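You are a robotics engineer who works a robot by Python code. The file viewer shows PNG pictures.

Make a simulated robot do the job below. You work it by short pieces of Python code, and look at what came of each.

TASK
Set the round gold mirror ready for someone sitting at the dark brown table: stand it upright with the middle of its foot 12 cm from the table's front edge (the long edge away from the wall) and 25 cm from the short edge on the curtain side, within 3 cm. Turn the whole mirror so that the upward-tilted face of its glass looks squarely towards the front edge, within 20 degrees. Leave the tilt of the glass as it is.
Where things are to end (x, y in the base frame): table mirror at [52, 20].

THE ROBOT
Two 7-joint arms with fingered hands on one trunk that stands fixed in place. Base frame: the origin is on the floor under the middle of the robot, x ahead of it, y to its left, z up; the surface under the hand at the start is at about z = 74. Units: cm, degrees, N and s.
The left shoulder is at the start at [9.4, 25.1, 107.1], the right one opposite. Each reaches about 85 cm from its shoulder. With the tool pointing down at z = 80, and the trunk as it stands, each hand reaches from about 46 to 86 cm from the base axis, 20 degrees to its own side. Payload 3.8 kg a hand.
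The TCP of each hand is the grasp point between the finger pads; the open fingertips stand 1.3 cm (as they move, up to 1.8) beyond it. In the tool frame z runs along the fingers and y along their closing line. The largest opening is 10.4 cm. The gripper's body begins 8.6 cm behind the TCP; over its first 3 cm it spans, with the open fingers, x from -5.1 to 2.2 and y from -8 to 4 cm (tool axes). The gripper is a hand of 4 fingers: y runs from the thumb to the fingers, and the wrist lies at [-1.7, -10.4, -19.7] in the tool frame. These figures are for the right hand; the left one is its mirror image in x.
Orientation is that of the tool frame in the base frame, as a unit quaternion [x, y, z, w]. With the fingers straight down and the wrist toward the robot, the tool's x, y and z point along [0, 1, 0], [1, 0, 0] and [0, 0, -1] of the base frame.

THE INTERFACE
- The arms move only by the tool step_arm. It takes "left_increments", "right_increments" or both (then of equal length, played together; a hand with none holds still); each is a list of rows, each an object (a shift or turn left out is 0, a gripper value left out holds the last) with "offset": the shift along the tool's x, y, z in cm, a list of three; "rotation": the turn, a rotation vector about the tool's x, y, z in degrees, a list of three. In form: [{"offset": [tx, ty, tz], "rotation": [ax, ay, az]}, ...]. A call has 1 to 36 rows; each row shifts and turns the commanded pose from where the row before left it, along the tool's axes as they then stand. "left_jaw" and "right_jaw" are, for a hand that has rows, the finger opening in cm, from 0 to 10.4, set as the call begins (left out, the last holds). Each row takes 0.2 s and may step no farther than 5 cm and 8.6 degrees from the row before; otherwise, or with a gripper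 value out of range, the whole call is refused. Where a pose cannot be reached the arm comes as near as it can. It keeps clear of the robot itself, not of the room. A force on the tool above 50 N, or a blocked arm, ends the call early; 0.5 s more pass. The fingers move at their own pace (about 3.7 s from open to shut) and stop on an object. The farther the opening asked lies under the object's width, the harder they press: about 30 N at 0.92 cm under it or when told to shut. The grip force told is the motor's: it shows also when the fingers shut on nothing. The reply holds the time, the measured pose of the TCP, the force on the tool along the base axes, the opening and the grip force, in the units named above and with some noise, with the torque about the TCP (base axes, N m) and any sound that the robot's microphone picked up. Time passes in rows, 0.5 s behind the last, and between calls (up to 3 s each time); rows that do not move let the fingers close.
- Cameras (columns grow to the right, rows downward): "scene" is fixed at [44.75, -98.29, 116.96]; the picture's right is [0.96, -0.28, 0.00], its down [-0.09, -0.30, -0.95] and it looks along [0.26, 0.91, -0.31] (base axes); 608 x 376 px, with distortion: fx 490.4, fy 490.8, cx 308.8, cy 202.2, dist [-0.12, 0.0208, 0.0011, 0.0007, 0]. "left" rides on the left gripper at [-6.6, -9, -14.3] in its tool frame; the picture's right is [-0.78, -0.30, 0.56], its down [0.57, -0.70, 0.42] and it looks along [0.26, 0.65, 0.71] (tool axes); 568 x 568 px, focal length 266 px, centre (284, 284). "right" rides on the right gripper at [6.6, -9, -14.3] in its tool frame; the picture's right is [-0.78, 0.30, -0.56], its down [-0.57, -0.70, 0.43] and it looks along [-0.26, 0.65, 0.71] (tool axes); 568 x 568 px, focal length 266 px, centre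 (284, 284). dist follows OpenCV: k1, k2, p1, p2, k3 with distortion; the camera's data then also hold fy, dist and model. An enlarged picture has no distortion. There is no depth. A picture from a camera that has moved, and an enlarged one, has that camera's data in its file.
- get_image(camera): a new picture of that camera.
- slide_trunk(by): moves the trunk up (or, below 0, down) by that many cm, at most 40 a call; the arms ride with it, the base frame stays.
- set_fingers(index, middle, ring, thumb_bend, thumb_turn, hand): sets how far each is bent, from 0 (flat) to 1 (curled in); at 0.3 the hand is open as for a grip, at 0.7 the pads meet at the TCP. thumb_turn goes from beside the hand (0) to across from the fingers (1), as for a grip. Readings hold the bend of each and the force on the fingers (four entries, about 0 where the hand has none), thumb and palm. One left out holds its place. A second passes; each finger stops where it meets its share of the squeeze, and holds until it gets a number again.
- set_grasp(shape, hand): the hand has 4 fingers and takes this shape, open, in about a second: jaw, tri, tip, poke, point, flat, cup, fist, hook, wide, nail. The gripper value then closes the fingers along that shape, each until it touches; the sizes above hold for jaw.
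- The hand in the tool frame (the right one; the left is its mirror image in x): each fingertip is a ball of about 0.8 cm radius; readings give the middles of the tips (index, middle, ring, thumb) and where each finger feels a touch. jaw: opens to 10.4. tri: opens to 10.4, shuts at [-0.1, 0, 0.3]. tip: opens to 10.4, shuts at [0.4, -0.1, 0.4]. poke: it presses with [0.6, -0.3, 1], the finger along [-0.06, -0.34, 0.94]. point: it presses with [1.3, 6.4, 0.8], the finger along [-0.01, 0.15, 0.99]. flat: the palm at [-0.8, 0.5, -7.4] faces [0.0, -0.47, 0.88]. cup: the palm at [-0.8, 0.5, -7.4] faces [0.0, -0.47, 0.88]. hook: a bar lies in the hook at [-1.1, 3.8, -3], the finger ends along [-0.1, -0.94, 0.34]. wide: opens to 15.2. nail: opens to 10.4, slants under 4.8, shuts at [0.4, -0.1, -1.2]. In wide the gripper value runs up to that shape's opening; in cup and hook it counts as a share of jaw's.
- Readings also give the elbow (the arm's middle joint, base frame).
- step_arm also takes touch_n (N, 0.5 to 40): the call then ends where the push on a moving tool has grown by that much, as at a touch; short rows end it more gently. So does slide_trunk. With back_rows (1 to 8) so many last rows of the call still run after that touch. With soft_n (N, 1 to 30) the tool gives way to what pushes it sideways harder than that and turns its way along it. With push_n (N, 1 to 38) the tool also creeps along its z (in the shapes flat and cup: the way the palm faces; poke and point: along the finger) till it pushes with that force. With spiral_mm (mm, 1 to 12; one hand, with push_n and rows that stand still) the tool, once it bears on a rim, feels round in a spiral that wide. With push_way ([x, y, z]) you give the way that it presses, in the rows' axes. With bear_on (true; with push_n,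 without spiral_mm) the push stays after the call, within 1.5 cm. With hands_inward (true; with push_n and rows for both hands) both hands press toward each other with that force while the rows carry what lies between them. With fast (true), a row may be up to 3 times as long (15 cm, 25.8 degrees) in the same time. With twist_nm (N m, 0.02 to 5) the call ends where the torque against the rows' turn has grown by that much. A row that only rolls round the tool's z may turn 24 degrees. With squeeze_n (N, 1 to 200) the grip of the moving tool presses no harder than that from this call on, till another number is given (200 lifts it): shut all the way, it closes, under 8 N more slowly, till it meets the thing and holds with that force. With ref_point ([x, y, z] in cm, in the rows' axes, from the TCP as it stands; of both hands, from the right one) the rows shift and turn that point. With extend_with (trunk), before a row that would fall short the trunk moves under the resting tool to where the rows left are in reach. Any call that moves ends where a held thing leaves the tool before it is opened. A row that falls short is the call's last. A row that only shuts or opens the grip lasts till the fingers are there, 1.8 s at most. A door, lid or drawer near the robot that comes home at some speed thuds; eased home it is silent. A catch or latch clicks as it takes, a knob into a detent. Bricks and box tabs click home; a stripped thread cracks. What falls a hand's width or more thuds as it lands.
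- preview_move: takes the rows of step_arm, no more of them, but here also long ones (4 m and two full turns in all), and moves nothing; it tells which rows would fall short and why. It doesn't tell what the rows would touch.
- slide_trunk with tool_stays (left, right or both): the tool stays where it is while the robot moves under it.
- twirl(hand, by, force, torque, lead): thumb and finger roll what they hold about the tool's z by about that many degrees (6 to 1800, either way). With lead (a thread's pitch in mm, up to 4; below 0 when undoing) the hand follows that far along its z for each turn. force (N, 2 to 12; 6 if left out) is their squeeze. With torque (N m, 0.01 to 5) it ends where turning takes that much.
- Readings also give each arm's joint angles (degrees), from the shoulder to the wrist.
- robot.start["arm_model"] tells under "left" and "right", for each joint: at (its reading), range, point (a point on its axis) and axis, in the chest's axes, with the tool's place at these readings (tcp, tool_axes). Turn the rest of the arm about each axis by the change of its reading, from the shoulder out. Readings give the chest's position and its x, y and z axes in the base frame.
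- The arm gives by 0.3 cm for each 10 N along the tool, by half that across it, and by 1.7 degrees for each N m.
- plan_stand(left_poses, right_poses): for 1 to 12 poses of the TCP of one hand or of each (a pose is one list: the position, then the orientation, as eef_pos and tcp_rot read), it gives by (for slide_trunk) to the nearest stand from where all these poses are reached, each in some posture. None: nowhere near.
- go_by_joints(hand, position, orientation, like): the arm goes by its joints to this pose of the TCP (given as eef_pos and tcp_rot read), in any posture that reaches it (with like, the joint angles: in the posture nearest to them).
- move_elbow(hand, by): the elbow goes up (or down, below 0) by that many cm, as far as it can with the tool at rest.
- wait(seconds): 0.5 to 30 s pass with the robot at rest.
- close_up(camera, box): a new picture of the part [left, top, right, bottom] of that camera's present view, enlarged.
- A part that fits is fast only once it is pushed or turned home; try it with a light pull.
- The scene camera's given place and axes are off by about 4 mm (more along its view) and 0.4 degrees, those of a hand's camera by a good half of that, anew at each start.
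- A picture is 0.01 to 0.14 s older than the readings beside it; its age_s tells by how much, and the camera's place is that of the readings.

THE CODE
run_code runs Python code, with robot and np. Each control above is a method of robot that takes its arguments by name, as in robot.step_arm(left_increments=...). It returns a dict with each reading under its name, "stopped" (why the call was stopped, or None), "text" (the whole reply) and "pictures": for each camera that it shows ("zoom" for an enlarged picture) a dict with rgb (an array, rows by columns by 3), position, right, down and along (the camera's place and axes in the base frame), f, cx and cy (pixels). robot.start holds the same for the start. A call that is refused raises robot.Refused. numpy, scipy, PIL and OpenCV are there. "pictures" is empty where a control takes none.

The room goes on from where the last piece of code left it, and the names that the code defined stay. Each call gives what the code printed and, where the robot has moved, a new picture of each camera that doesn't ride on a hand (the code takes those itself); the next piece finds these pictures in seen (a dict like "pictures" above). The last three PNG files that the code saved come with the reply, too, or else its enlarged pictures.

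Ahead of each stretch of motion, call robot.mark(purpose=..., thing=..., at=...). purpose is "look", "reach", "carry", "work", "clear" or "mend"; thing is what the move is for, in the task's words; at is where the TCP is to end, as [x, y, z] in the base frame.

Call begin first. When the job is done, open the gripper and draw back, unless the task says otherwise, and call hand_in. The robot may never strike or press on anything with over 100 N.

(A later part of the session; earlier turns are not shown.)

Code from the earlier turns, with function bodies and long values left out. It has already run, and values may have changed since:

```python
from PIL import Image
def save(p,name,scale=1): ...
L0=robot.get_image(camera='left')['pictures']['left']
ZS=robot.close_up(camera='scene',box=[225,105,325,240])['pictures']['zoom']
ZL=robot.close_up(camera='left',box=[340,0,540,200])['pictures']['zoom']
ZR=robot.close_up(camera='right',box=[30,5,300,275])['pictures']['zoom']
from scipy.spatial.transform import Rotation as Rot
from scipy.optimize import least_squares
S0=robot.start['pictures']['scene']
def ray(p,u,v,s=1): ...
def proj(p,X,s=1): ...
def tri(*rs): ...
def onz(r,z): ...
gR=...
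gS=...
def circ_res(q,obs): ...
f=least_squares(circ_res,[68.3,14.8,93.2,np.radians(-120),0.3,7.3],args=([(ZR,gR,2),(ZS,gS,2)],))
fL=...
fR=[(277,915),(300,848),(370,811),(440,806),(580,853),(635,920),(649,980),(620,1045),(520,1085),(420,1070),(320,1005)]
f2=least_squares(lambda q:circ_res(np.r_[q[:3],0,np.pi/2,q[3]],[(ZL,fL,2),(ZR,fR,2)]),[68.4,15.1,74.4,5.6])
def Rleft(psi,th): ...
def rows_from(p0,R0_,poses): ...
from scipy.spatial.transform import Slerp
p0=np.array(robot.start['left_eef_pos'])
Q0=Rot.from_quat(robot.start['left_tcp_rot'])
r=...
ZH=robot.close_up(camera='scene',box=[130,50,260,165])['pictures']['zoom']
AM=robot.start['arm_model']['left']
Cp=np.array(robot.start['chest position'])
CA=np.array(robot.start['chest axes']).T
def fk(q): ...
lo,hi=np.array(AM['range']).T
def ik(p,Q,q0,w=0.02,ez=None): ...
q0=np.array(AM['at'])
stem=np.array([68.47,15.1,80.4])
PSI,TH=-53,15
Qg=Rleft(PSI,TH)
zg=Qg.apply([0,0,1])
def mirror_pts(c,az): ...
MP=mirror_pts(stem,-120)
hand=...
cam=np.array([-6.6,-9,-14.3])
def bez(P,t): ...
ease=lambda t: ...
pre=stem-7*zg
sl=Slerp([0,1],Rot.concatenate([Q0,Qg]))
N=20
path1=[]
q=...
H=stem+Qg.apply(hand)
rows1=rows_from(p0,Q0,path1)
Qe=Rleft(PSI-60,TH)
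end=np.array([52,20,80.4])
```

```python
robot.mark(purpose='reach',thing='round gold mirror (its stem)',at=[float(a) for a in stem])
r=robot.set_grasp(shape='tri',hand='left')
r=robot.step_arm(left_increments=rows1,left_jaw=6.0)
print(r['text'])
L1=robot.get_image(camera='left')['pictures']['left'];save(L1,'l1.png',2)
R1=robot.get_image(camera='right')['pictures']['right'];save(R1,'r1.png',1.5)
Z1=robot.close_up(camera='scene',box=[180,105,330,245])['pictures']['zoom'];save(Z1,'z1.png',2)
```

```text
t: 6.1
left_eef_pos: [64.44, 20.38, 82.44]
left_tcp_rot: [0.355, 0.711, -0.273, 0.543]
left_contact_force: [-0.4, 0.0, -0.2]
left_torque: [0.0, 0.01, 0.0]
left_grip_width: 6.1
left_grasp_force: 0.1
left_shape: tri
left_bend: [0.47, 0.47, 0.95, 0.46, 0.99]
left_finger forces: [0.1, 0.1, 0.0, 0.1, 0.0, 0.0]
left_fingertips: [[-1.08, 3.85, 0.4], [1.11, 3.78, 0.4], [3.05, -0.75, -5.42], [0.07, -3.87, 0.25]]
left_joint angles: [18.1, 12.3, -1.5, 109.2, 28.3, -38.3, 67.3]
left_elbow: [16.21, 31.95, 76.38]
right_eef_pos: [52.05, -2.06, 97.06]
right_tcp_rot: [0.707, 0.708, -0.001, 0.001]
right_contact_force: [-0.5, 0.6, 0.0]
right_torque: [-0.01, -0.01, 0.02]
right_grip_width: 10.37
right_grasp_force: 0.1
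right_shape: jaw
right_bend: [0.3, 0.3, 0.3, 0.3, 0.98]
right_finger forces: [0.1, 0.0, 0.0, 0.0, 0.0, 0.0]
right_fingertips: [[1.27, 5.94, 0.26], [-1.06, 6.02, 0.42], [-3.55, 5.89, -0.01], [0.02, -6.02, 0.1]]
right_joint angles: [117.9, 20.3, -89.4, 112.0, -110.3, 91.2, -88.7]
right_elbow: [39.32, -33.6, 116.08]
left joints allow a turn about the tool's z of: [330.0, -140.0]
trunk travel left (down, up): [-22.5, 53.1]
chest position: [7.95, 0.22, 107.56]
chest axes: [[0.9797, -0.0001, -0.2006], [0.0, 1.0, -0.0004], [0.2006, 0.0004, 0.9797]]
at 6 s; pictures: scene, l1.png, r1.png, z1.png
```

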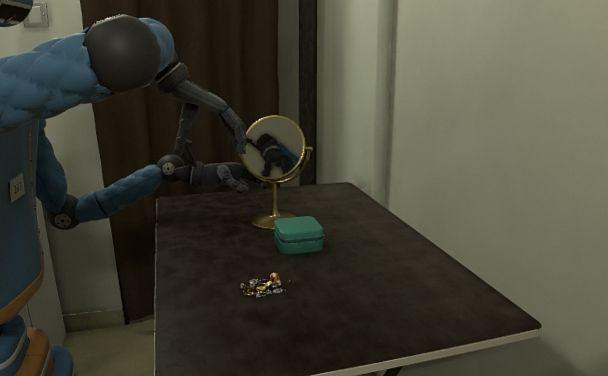

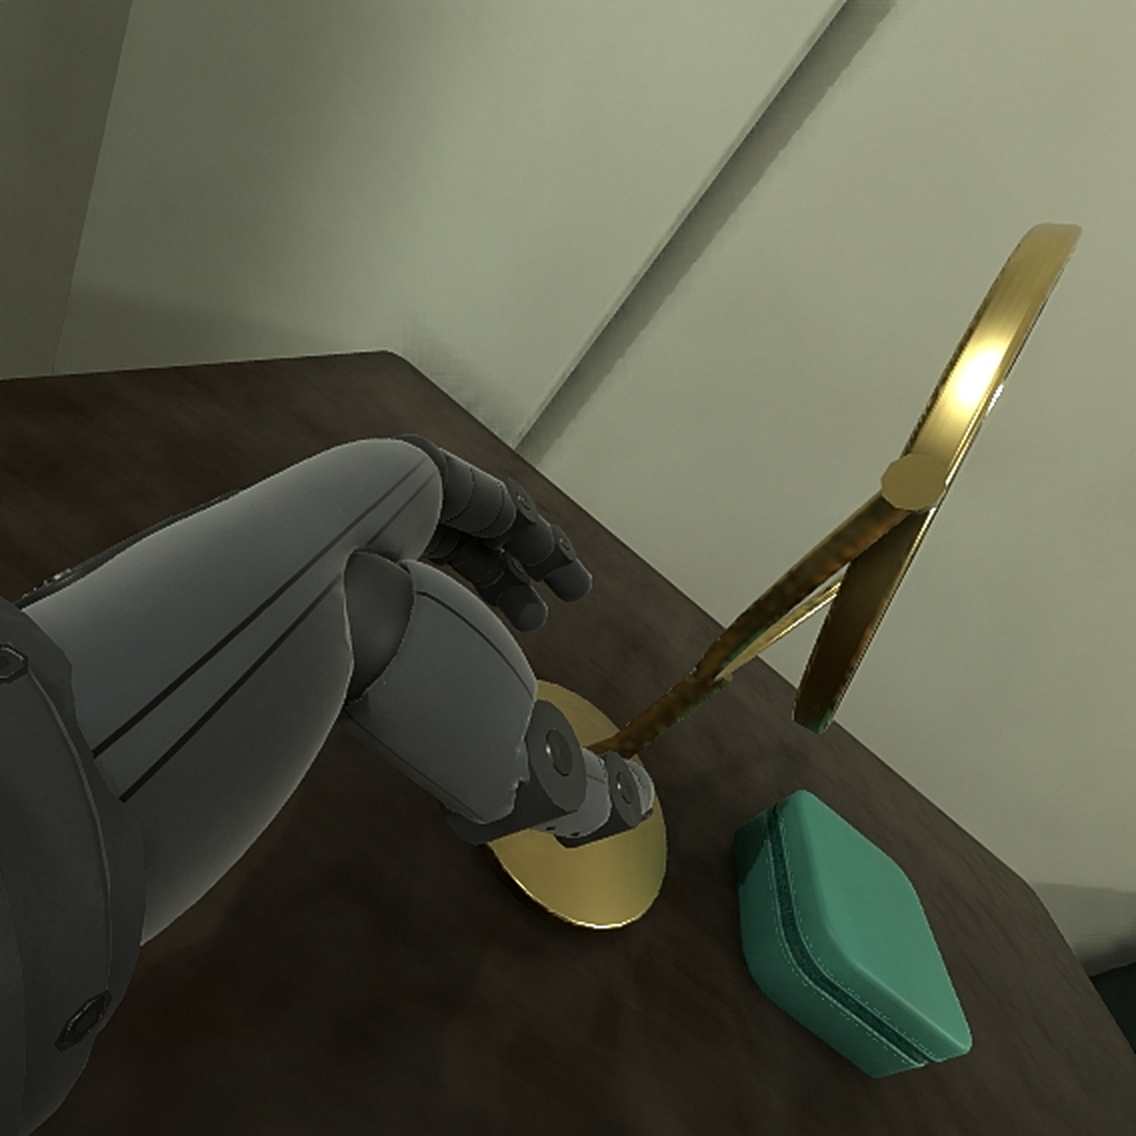

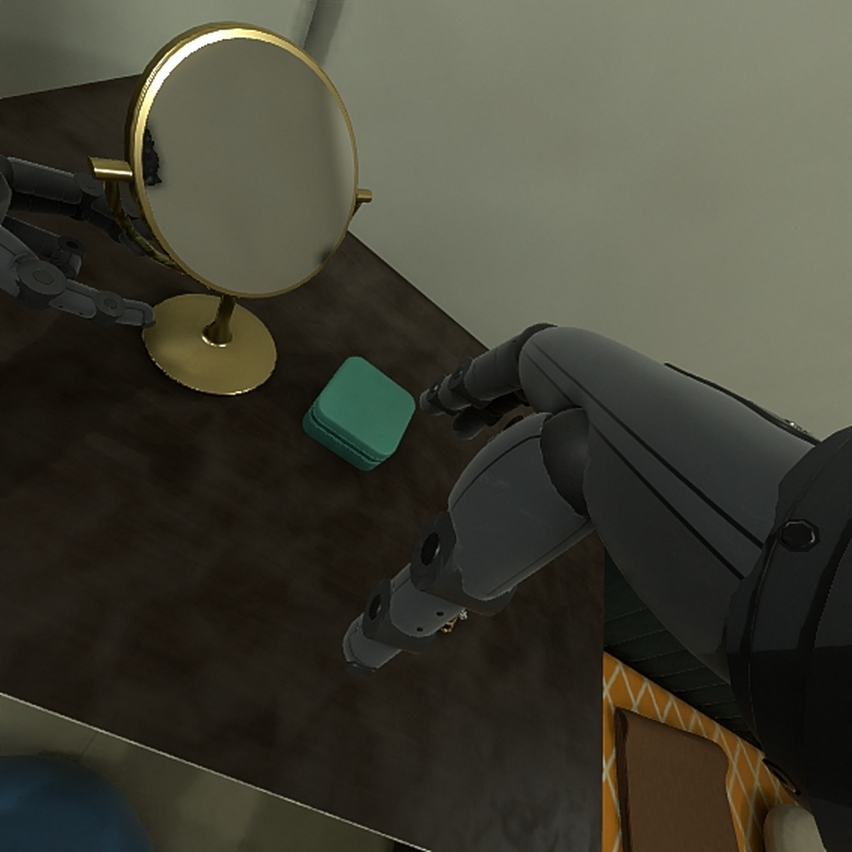

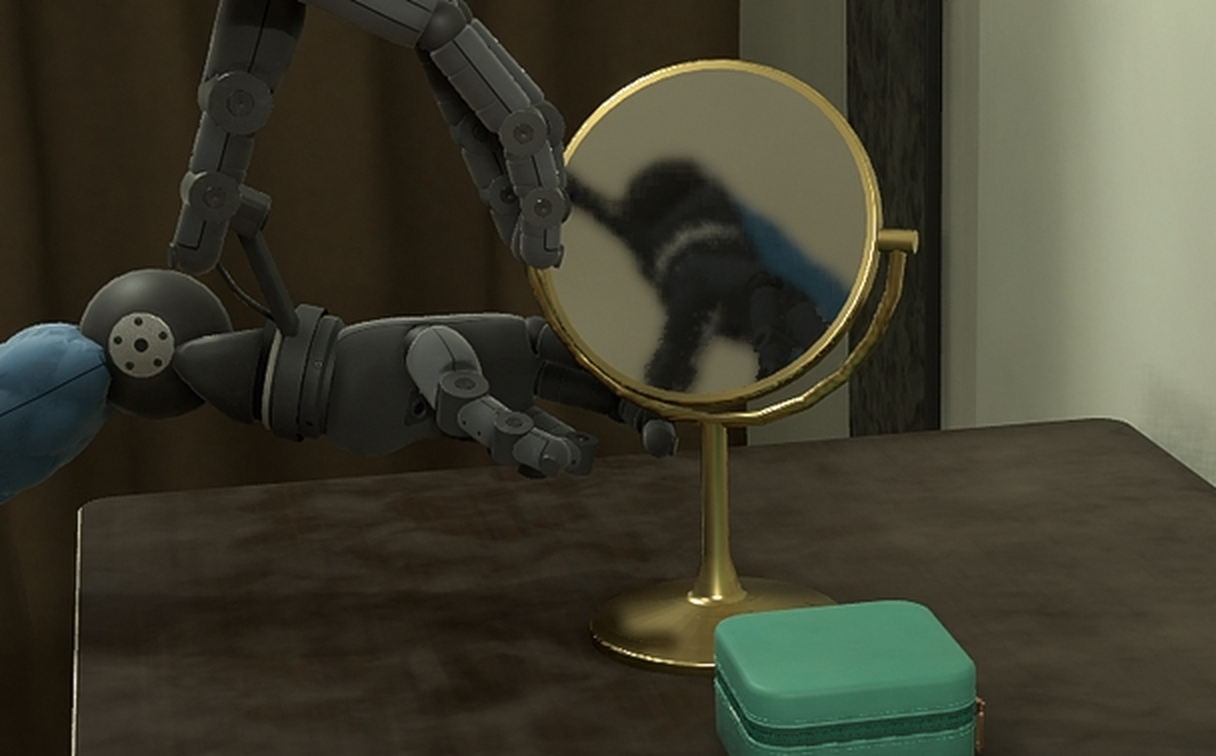

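```python
from PIL import ImageDraw
ZL1=robot.close_up(camera='left',box=[220,250,450,480])['pictures']['zoom']
def overlay(p,name,sets,s=2):
    im=Image.fromarray(np.asarray(p['rgb']).astype(np.uint8));im=im.resize((int(im.width*s),int(im.height*s)),Image.LANCZOS);d=ImageDraw.Draw(im)
    for X,c in sets:
        for u,v in proj(p,X,s): d.ellipse([u-2,v-2,u+2,v+2],fill=c)
    im.save(name)
def axis_pts(c): return np.array([[c[0],c[1],z] for z in np.arange(76,84.1,1)])
def foot_pts(c,z=74.74): t=np.linspace(0,2*np.pi,40);return np.c_[c[0]+5.94*np.cos(t),c[1]+5.94*np.sin(t),0*t+z]
pc=np.array(r['left_eef_pos']);Qc=Rot.from_quat(r['left_tcp_rot'])
tips=pc+Qc.apply(r['left_fingertips'])
overlay(ZL1,'o1.png',[(axis_pts(stem),'red'),(foot_pts(stem),'cyan'),(tips,'lime')])
print('pivot',tri(ray(ZL,475,454,2),ray(ZR,130,455,2),ray(L1,913,483,2)))
print(pc-pre,(Qg.inv()*Qc).as_rotvec(degrees=True))
```

```text
pivot (array([60.12, 19.81, 93.19]), array([0.02, 0.03, 0.  ]))
[ 0.04 -0.12  0.23] [ 0.22  0.18 -0.1 ]
at 6 s; pictures: o1.png
```

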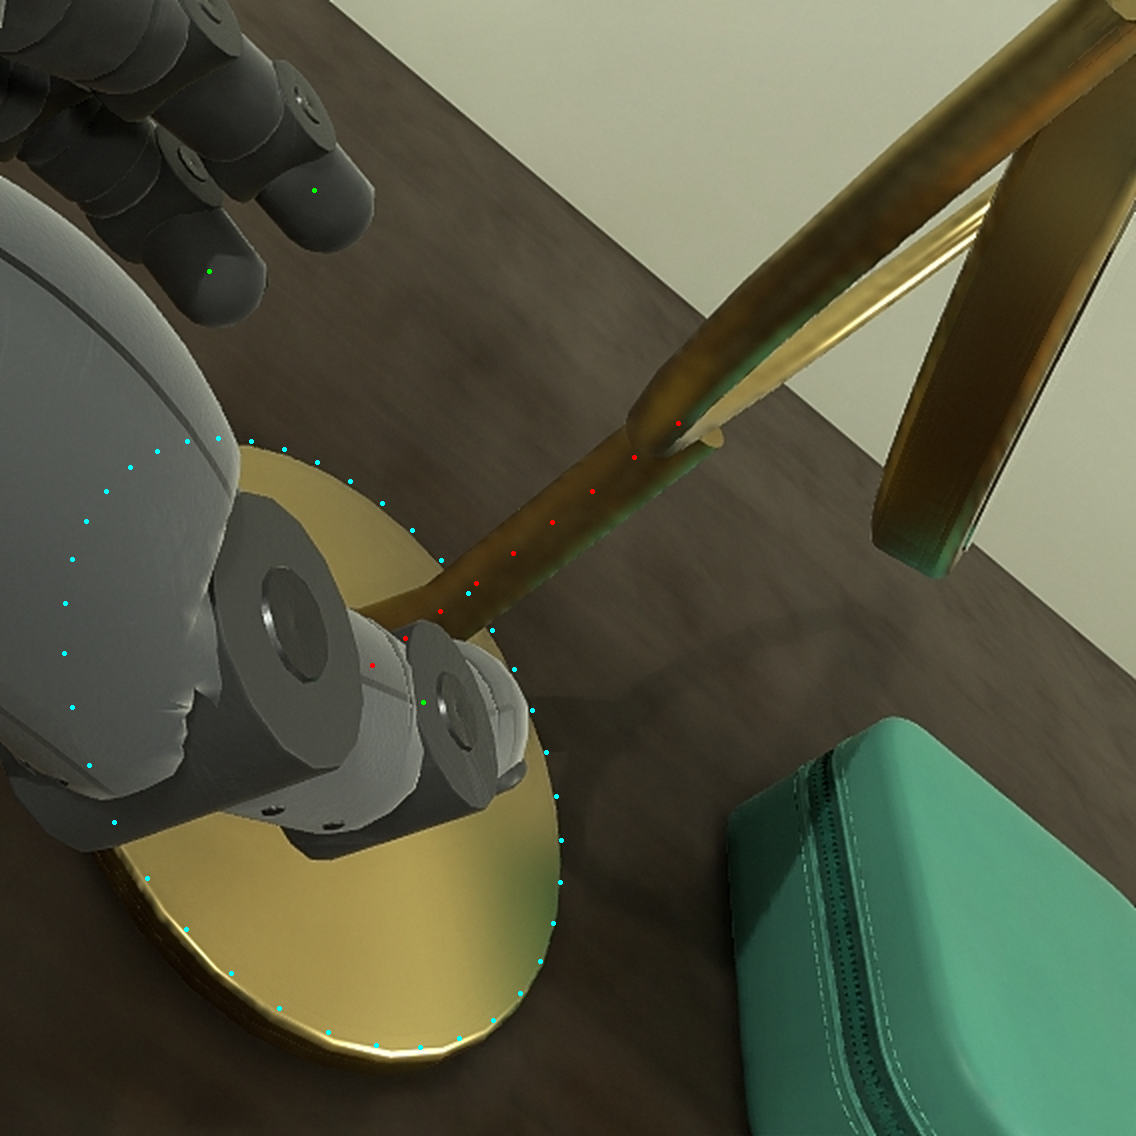

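```python
g=np.array([68.47,15.1,80.55])
path2=[(pc+(g-pc)*ease(t),Slerp([0,1],Rot.concatenate([Qc,Qg]))(t)) for t in np.linspace(0,1,8)[1:]]
r=robot.step_arm(left_increments=rows_from(pc,Qc,path2),left_jaw=3.0)
def show(r): print('\n'.join(l for l in r['text'].split('\n') if not l.startswith('right') and not l.startswith('chest')),'\nstopped',r['stopped'])
show(r)
pc=np.array(r['left_eef_pos']);Qc=Rot.from_quat(r['left_tcp_rot']);tips=pc+Qc.apply(r['left_fingertips'])
ZL2=robot.close_up(camera='left',box=[150,220,380,450])['pictures']['zoom']
overlay(ZL2,'o2.png',[(axis_pts(stem),'red'),(foot_pts(stem),'cyan'),(tips,'lime')])
Z2=robot.close_up(camera='scene',box=[210,150,320,235])['pictures']['zoom'];save(Z2,'z2.png',2)
```

```text
t: 8.0
left_eef_pos: [68.51, 14.95, 80.54]
left_tcp_rot: [0.352, 0.71, -0.271, 0.547]
left_contact_force: [-0.1, 0.3, 0.1]
left_torque: [0.0, 0.0, -0.01]
left_grip_width: 3.18
left_grasp_force: 0.0
left_shape: tri
left_bend: [0.59, 0.59, 0.95, 0.58, 1.0]
left_finger forces: [0.0, 0.1, 0.0, 0.0, 0.1, 0.0]
left_fingertips: [[-0.93, 2.34, 0.43], [1.07, 2.32, 0.32], [3.05, -0.75, -5.42], [-0.08, -2.35, 0.2]]
left_joint angles: [25.2, 11.5, -12.7, 98.7, 14.5, -31.0, 81.2]
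left_elbow: [19.75, 31.01, 77.17]
left joints allow a turn about the tool's z of: [320.0, -170.0]
trunk travel left (down, up): [-22.5, 53.1] 
stopped None
at 8 s; pictures: scene, o2.png, z2.png
```

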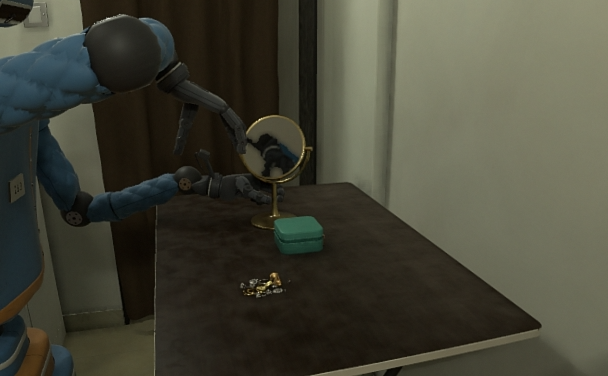

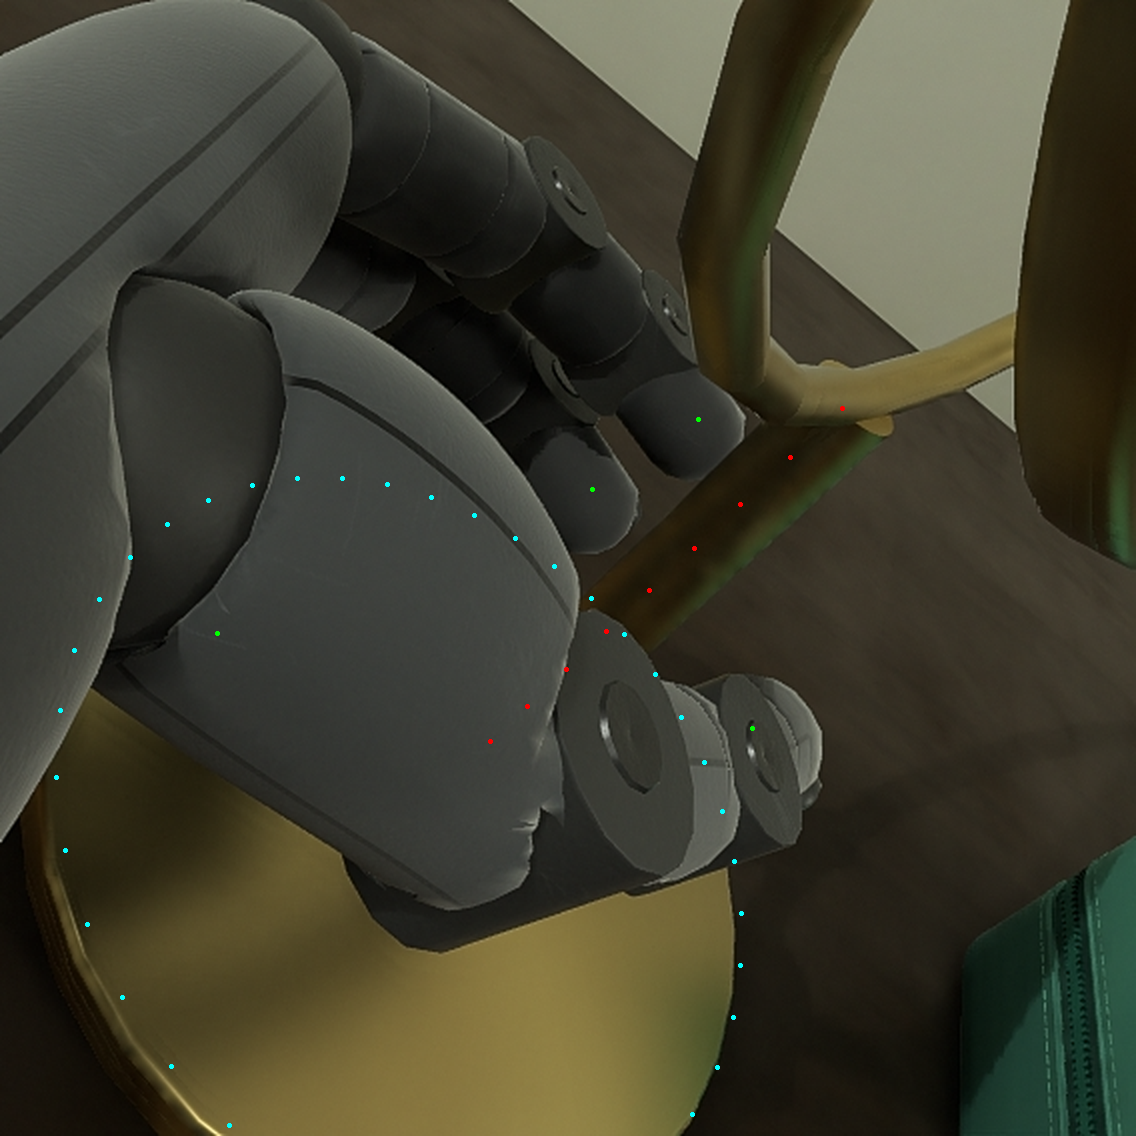

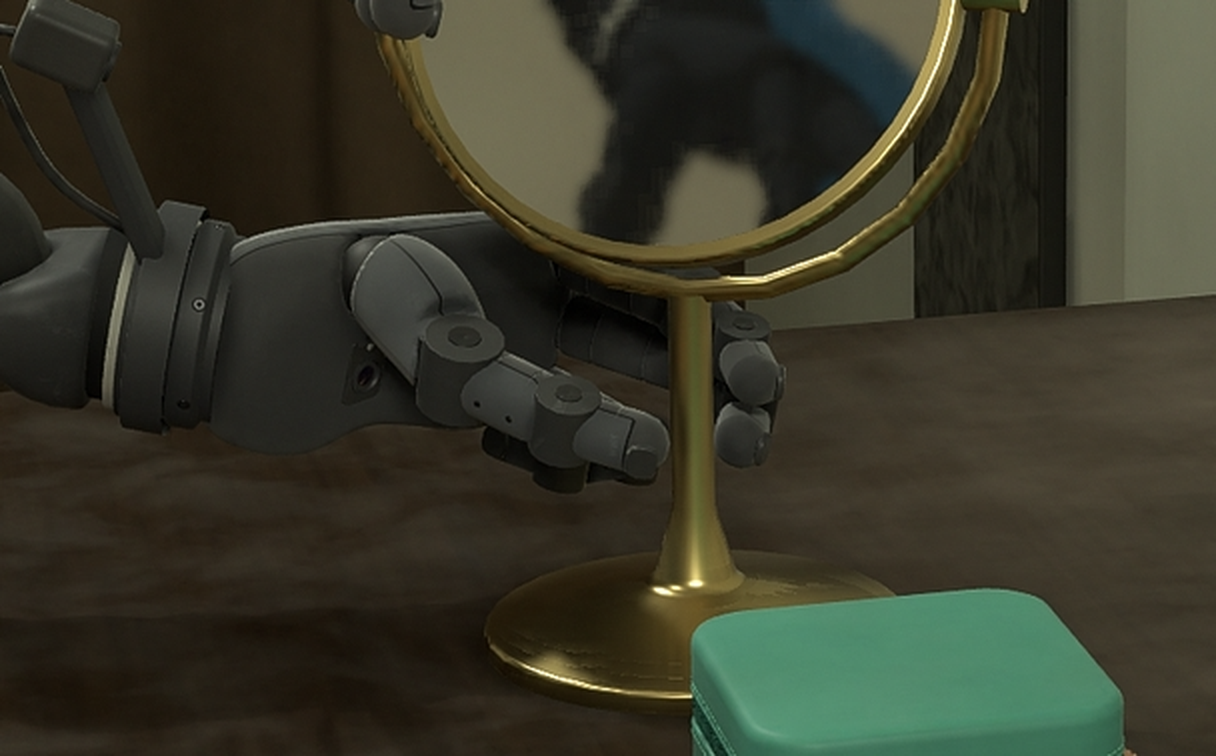

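```python
r=robot.step_arm(left_increments=[{'offset':[0,0,0]}]*2,left_jaw=0.0)
show(r)
pc=np.array(r['left_eef_pos']);Qc=Rot.from_quat(r['left_tcp_rot']);tips=pc+Qc.apply(r['left_fingertips'])
ZL3=robot.close_up(camera='left',box=[150,220,380,450])['pictures']['zoom']
overlay(ZL3,'o3.png',[(axis_pts(stem),'red'),(foot_pts(stem),'cyan'),(tips,'lime')],1.5)
L3=robot.get_image(camera='left')['pictures']['left'];save(L3,'l3.png',1.5)
Z3=robot.close_up(camera='scene',box=[225,105,325,240])['pictures']['zoom'];save(Z3,'z3.png',2)
```

```text
t: 10.4
left_eef_pos: [68.46, 15.0, 80.5]
left_tcp_rot: [0.352, 0.71, -0.27, 0.546]
left_contact_force: [-0.8, -1.9, 0.0]
left_mean force: [0.1, -0.38, 0.01]
left_torque: [0.05, 0.02, 0.06]
left_grip_width: 0.87
left_grasp_force: 29.9
left_shape: tri
left_bend: [0.69, 0.67, 0.99, 0.68, 1.0]
left_finger forces: [11.4, 13.7, 0.0, 0.1, 26.6, 0.0]
left_fingertips: [[-0.81, 1.09, 0.25], [1.05, 1.32, 0.24], [2.98, -0.65, -5.99], [0.0, -0.83, 0.11]]
left_touch: [[-0.74, 0.75, -0.05], [1.07, 0.85, 0.15], -, [0.12, -0.35, -0.02]]
left_joint angles: [25.2, 11.4, -12.7, 98.7, 14.4, -31.0, 81.2]
left_elbow: [19.81, 30.83, 77.22]
left joints allow a turn about the tool's z of: [320.0, -170.0]
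trunk travel left (down, up): [-22.5, 53.1] 
stopped None
at 10 s; pictures: scene, o3.png, l3.png, z3.png
```

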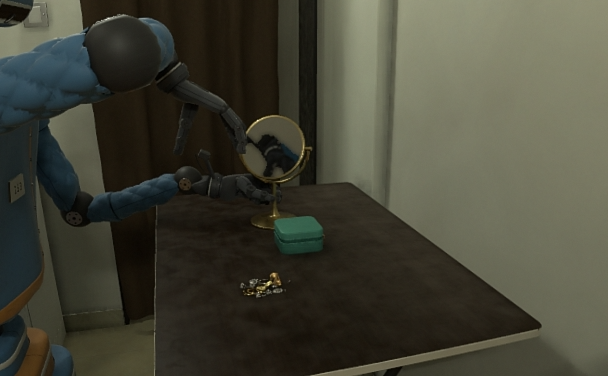

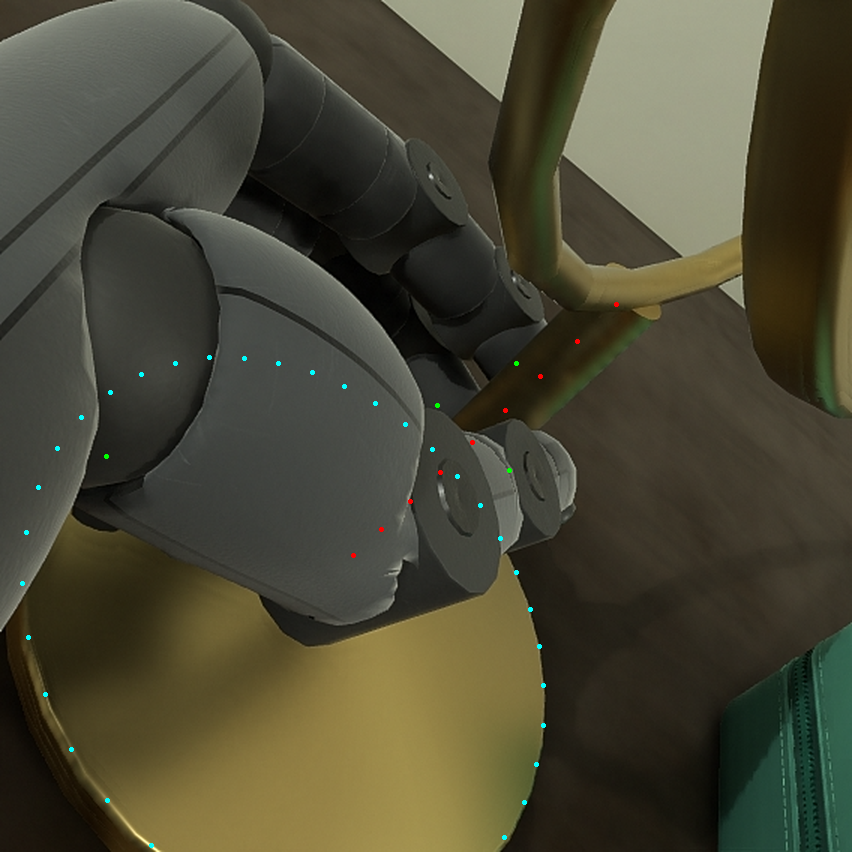

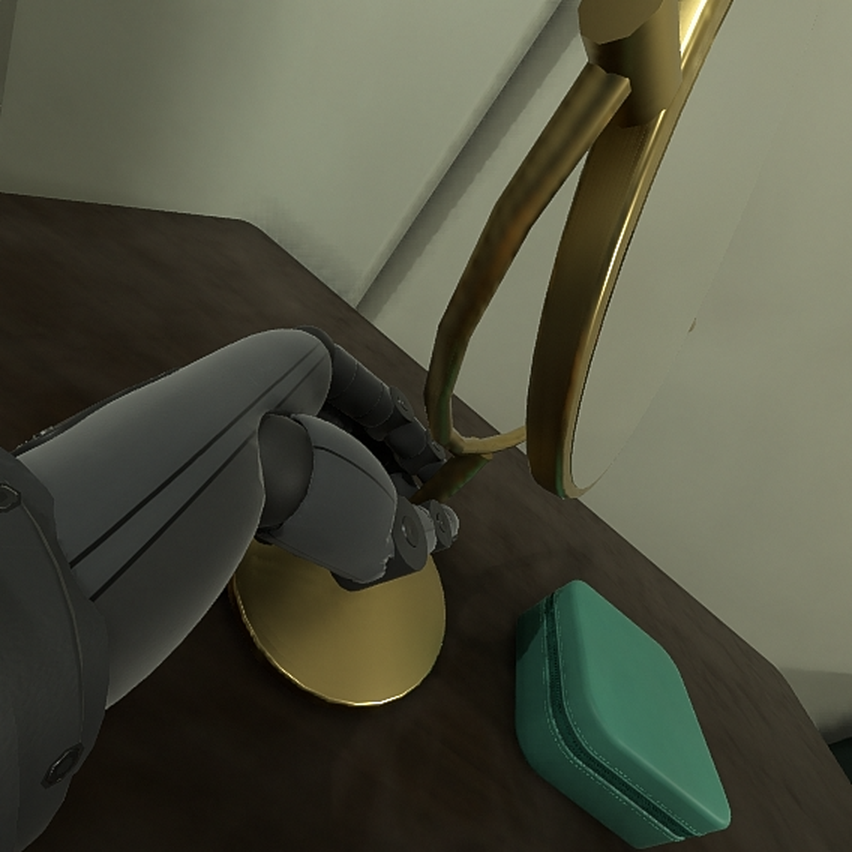

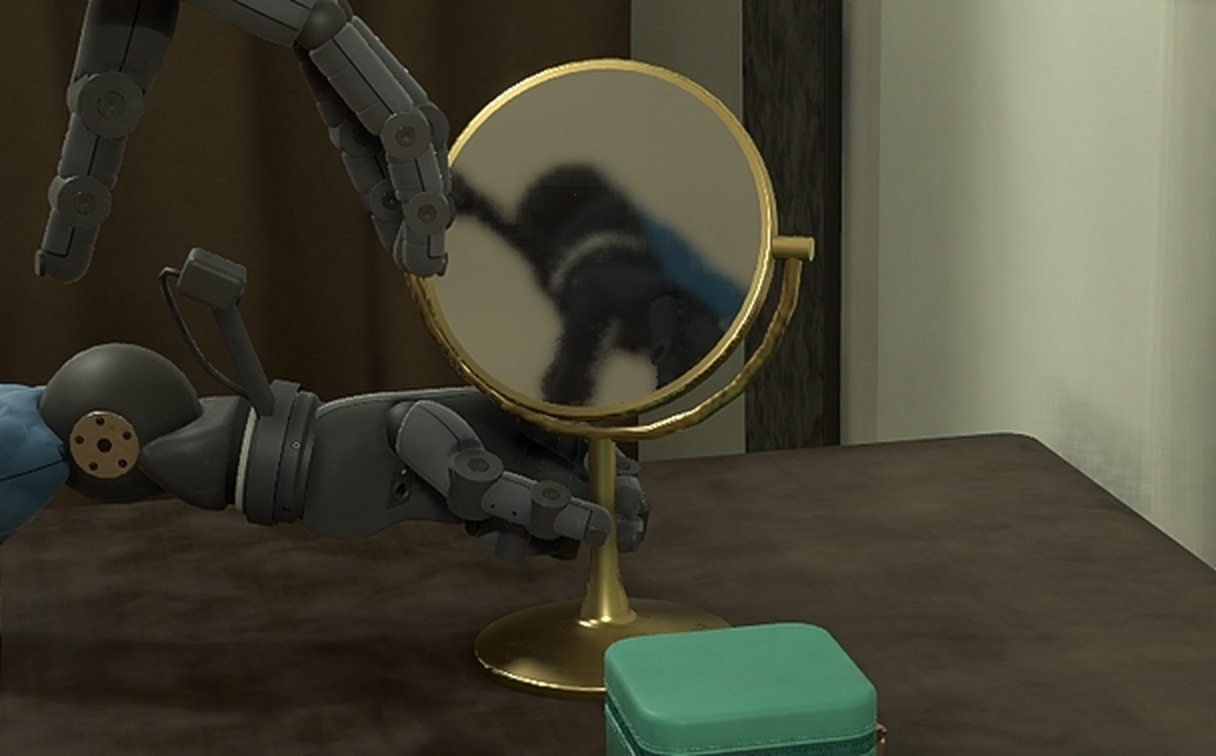

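```python
grip_z=pc[2];Qgrip=Qc
robot.mark(purpose='carry',thing='round gold mirror',at=[52.0,20.0,float(grip_z)])
r=robot.step_arm(left_increments=rows_from(pc,Qc,[(pc+[0,0,h],Qc) for h in (0.4,1.1,1.9,2.5)]))
show(r)
pc=np.array(r['left_eef_pos']);Qc=Rot.from_quat(r['left_tcp_rot'])
L4=robot.get_image(camera='left')['pictures']['left'];save(L4,'l4.png',1.5)
Z4=robot.close_up(camera='scene',box=[225,95,325,230])['pictures']['zoom'];save(Z4,'z4.png',2)
ZR4=robot.close_up(camera='right',box=[20,0,290,270])['pictures']['zoom'];save(ZR4,'zr4.png',2)
```

```text
t: 11.7
left_eef_pos: [68.46, 15.17, 83.08]
left_tcp_rot: [0.35, 0.709, -0.273, 0.548]
left_contact_force: [0.1, -0.6, -5.9]
left_torque: [-0.12, -0.08, 0.01]
left_grip_width: 0.44
left_grasp_force: 29.8
left_shape: tri
left_bend: [0.71, 0.72, 1.0, 0.72, 1.0]
left_finger forces: [0.3, 0.0, 0.1, 0.1, 1.5, 1.5]
left_fingertips: [[-0.65, 0.7, 0.17], [1.08, 0.58, 0.07], [2.98, -0.38, -6.29], [0.03, 0.11, -0.12]]
left_touch: [[-1.37, 1.1, -1.07], -, -, [-1.29, -1.28, -8.32]]
left_joint angles: [26.3, 11.5, -11.9, 102.1, 14.7, -35.5, 81.7]
left_elbow: [20.24, 31.09, 77.09]
left joints allow a turn about the tool's z of: [330.0, -150.0]
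trunk travel left (down, up): [-22.5, 53.1] 
stopped None
at 12 s; pictures: scene, l4.png, z4.png, zr4.png
```

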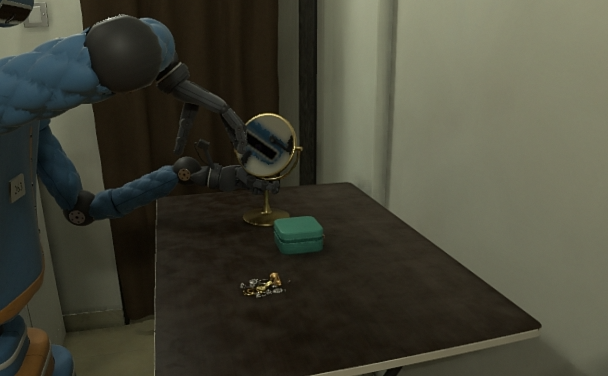

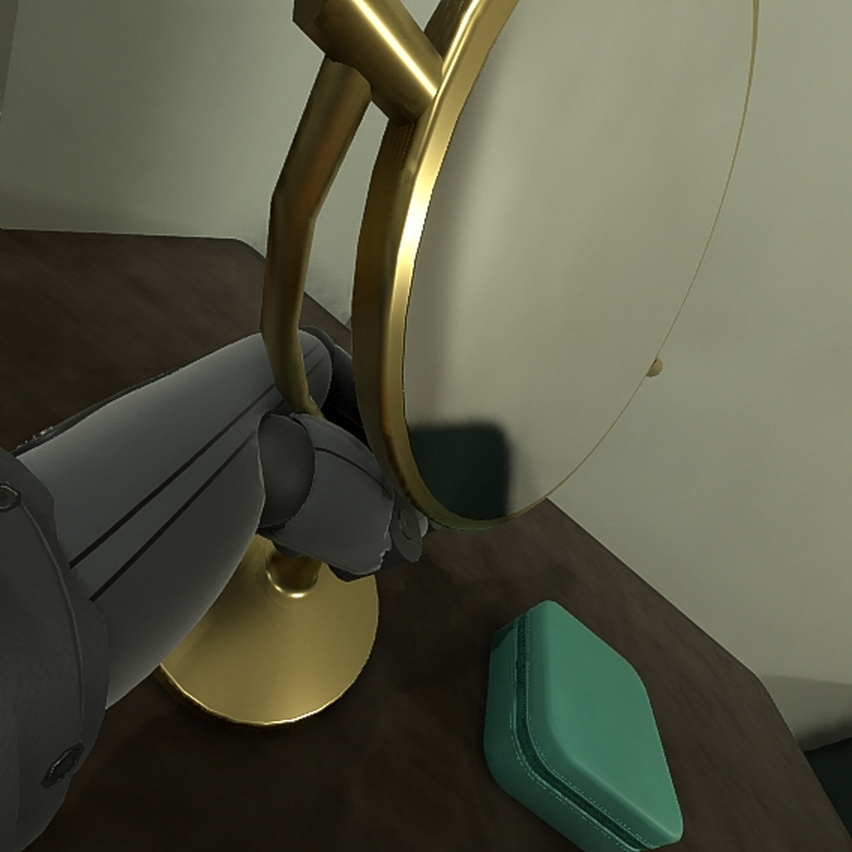

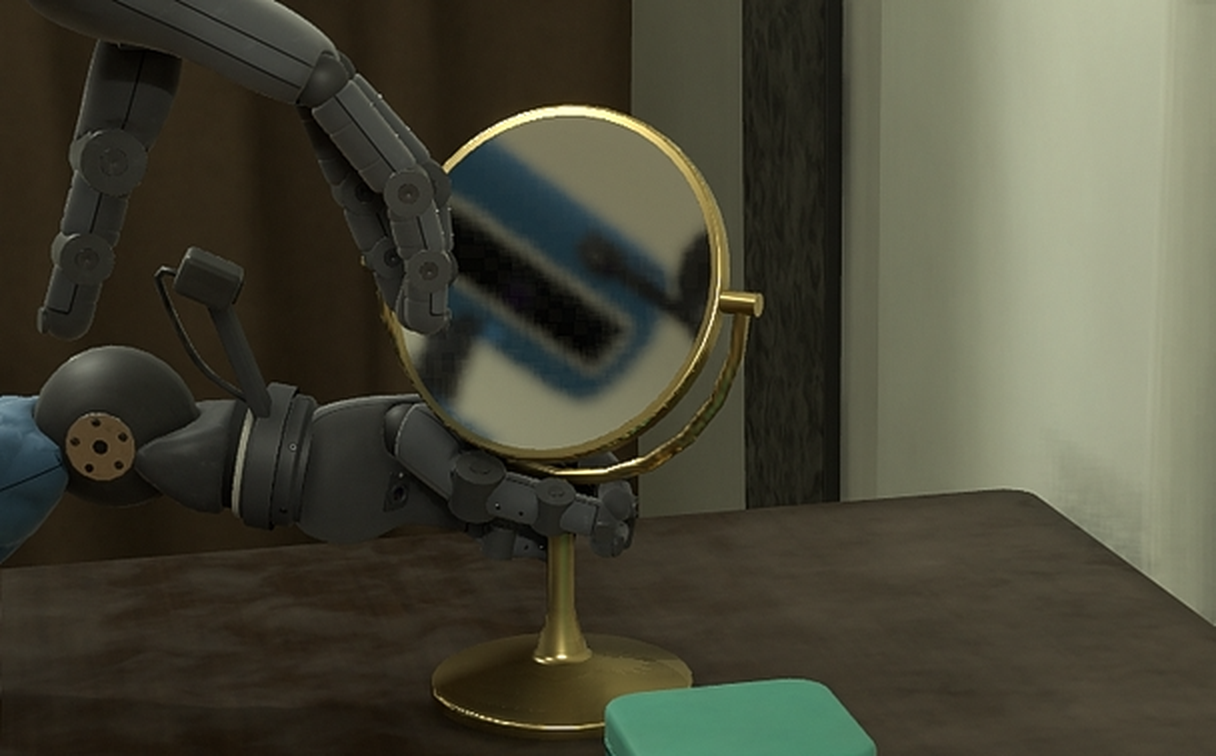

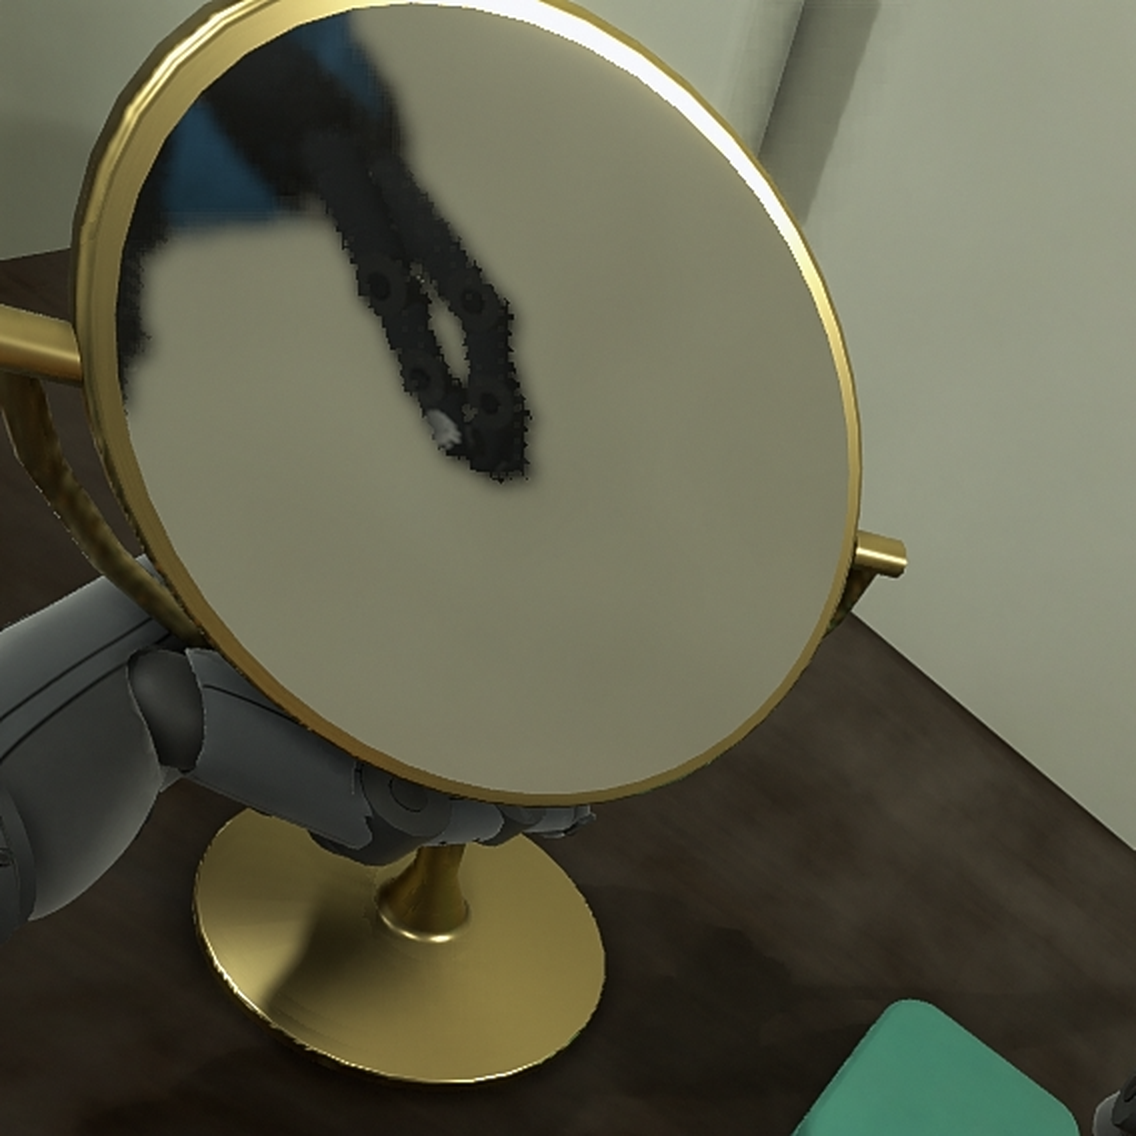

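```python
ZR5=robot.close_up(camera='right',box=[0,0,280,280])['pictures']['zoom'];save(ZR5,'zr5.png',2)
Z5=robot.close_up(camera='scene',box=[225,165,305,232])['pictures']['zoom'];save(Z5,'z5.png',2)
L5=robot.get_image(camera='left')['pictures']['left'];save(L5,'l5.png',2)
gR4=[(400,3),(290,28),(200,97),(140,195),(118,320),(130,450),(180,570),(260,675),(370,755),(470,789),(560,793),(670,770),(770,700),(830,590),(848,470),(835,350),(790,240),(720,150),(620,68),(520,20)]
gS4=[(575,115),(510,128),(455,170),(650,143),(697,205),(711,280),(695,350),(650,415),(590,445),(540,449),(480,432),(430,385)]
f=least_squares(circ_res,[66.3,16.8,94,np.radians(-130),0.4,7.4],args=([(ZR4,gR4,2),(Z4,gS4,2)],))
print('glass',f.x[:3],np.degrees(f.x[3:5]),f.x[5],np.std(f.fun))
fR4=[(195,900),(215,835),(225,985),(320,1055),(440,1082),(540,1058),(598,995),(600,930),(560,862)]
fL4=[(163,665),(200,705),(265,724),(330,702),(370,650),(378,600)]
fS4=[(432,688),(450,710),(500,725),(560,728),(470,648),(660,650),(690,678)]
f2=least_squares(lambda q:circ_res(np.r_[q,5.94],[(ZR4,fR4,2),(L4,fL4,1.5)]),[66.4,17.1,75.4,0.5,1.5])
print('foot',f2.x[:3],np.degrees(f2.x[3:]),np.std(f2.fun))
print('stem base',tri(ray(Z4,561,654,2),ray(ZR4,423,907,2),ray(L4,292,572,1.5)))
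print('far pivot',tri(ray(Z4,759,305,2),ray(ZR4,903,558,2),ray(L4,655,368,1.5)))
```

```text
glass [66.84 16.8  93.08] [-130.14   20.47] 7.449022418477088 0.11318722616530276
foot [67.06 17.92 75.09] [46.94 93.19] 0.1183850515569206
stem base (array([66.98, 17.79, 75.79]), array([0.35, 0.4 , 0.12]))
far pivot (array([74.3 , 10.8 , 93.13]), array([0.32, 0.27, 0.2 ]))
at 12 s; pictures: zr5.png, z5.png, l5.png
```

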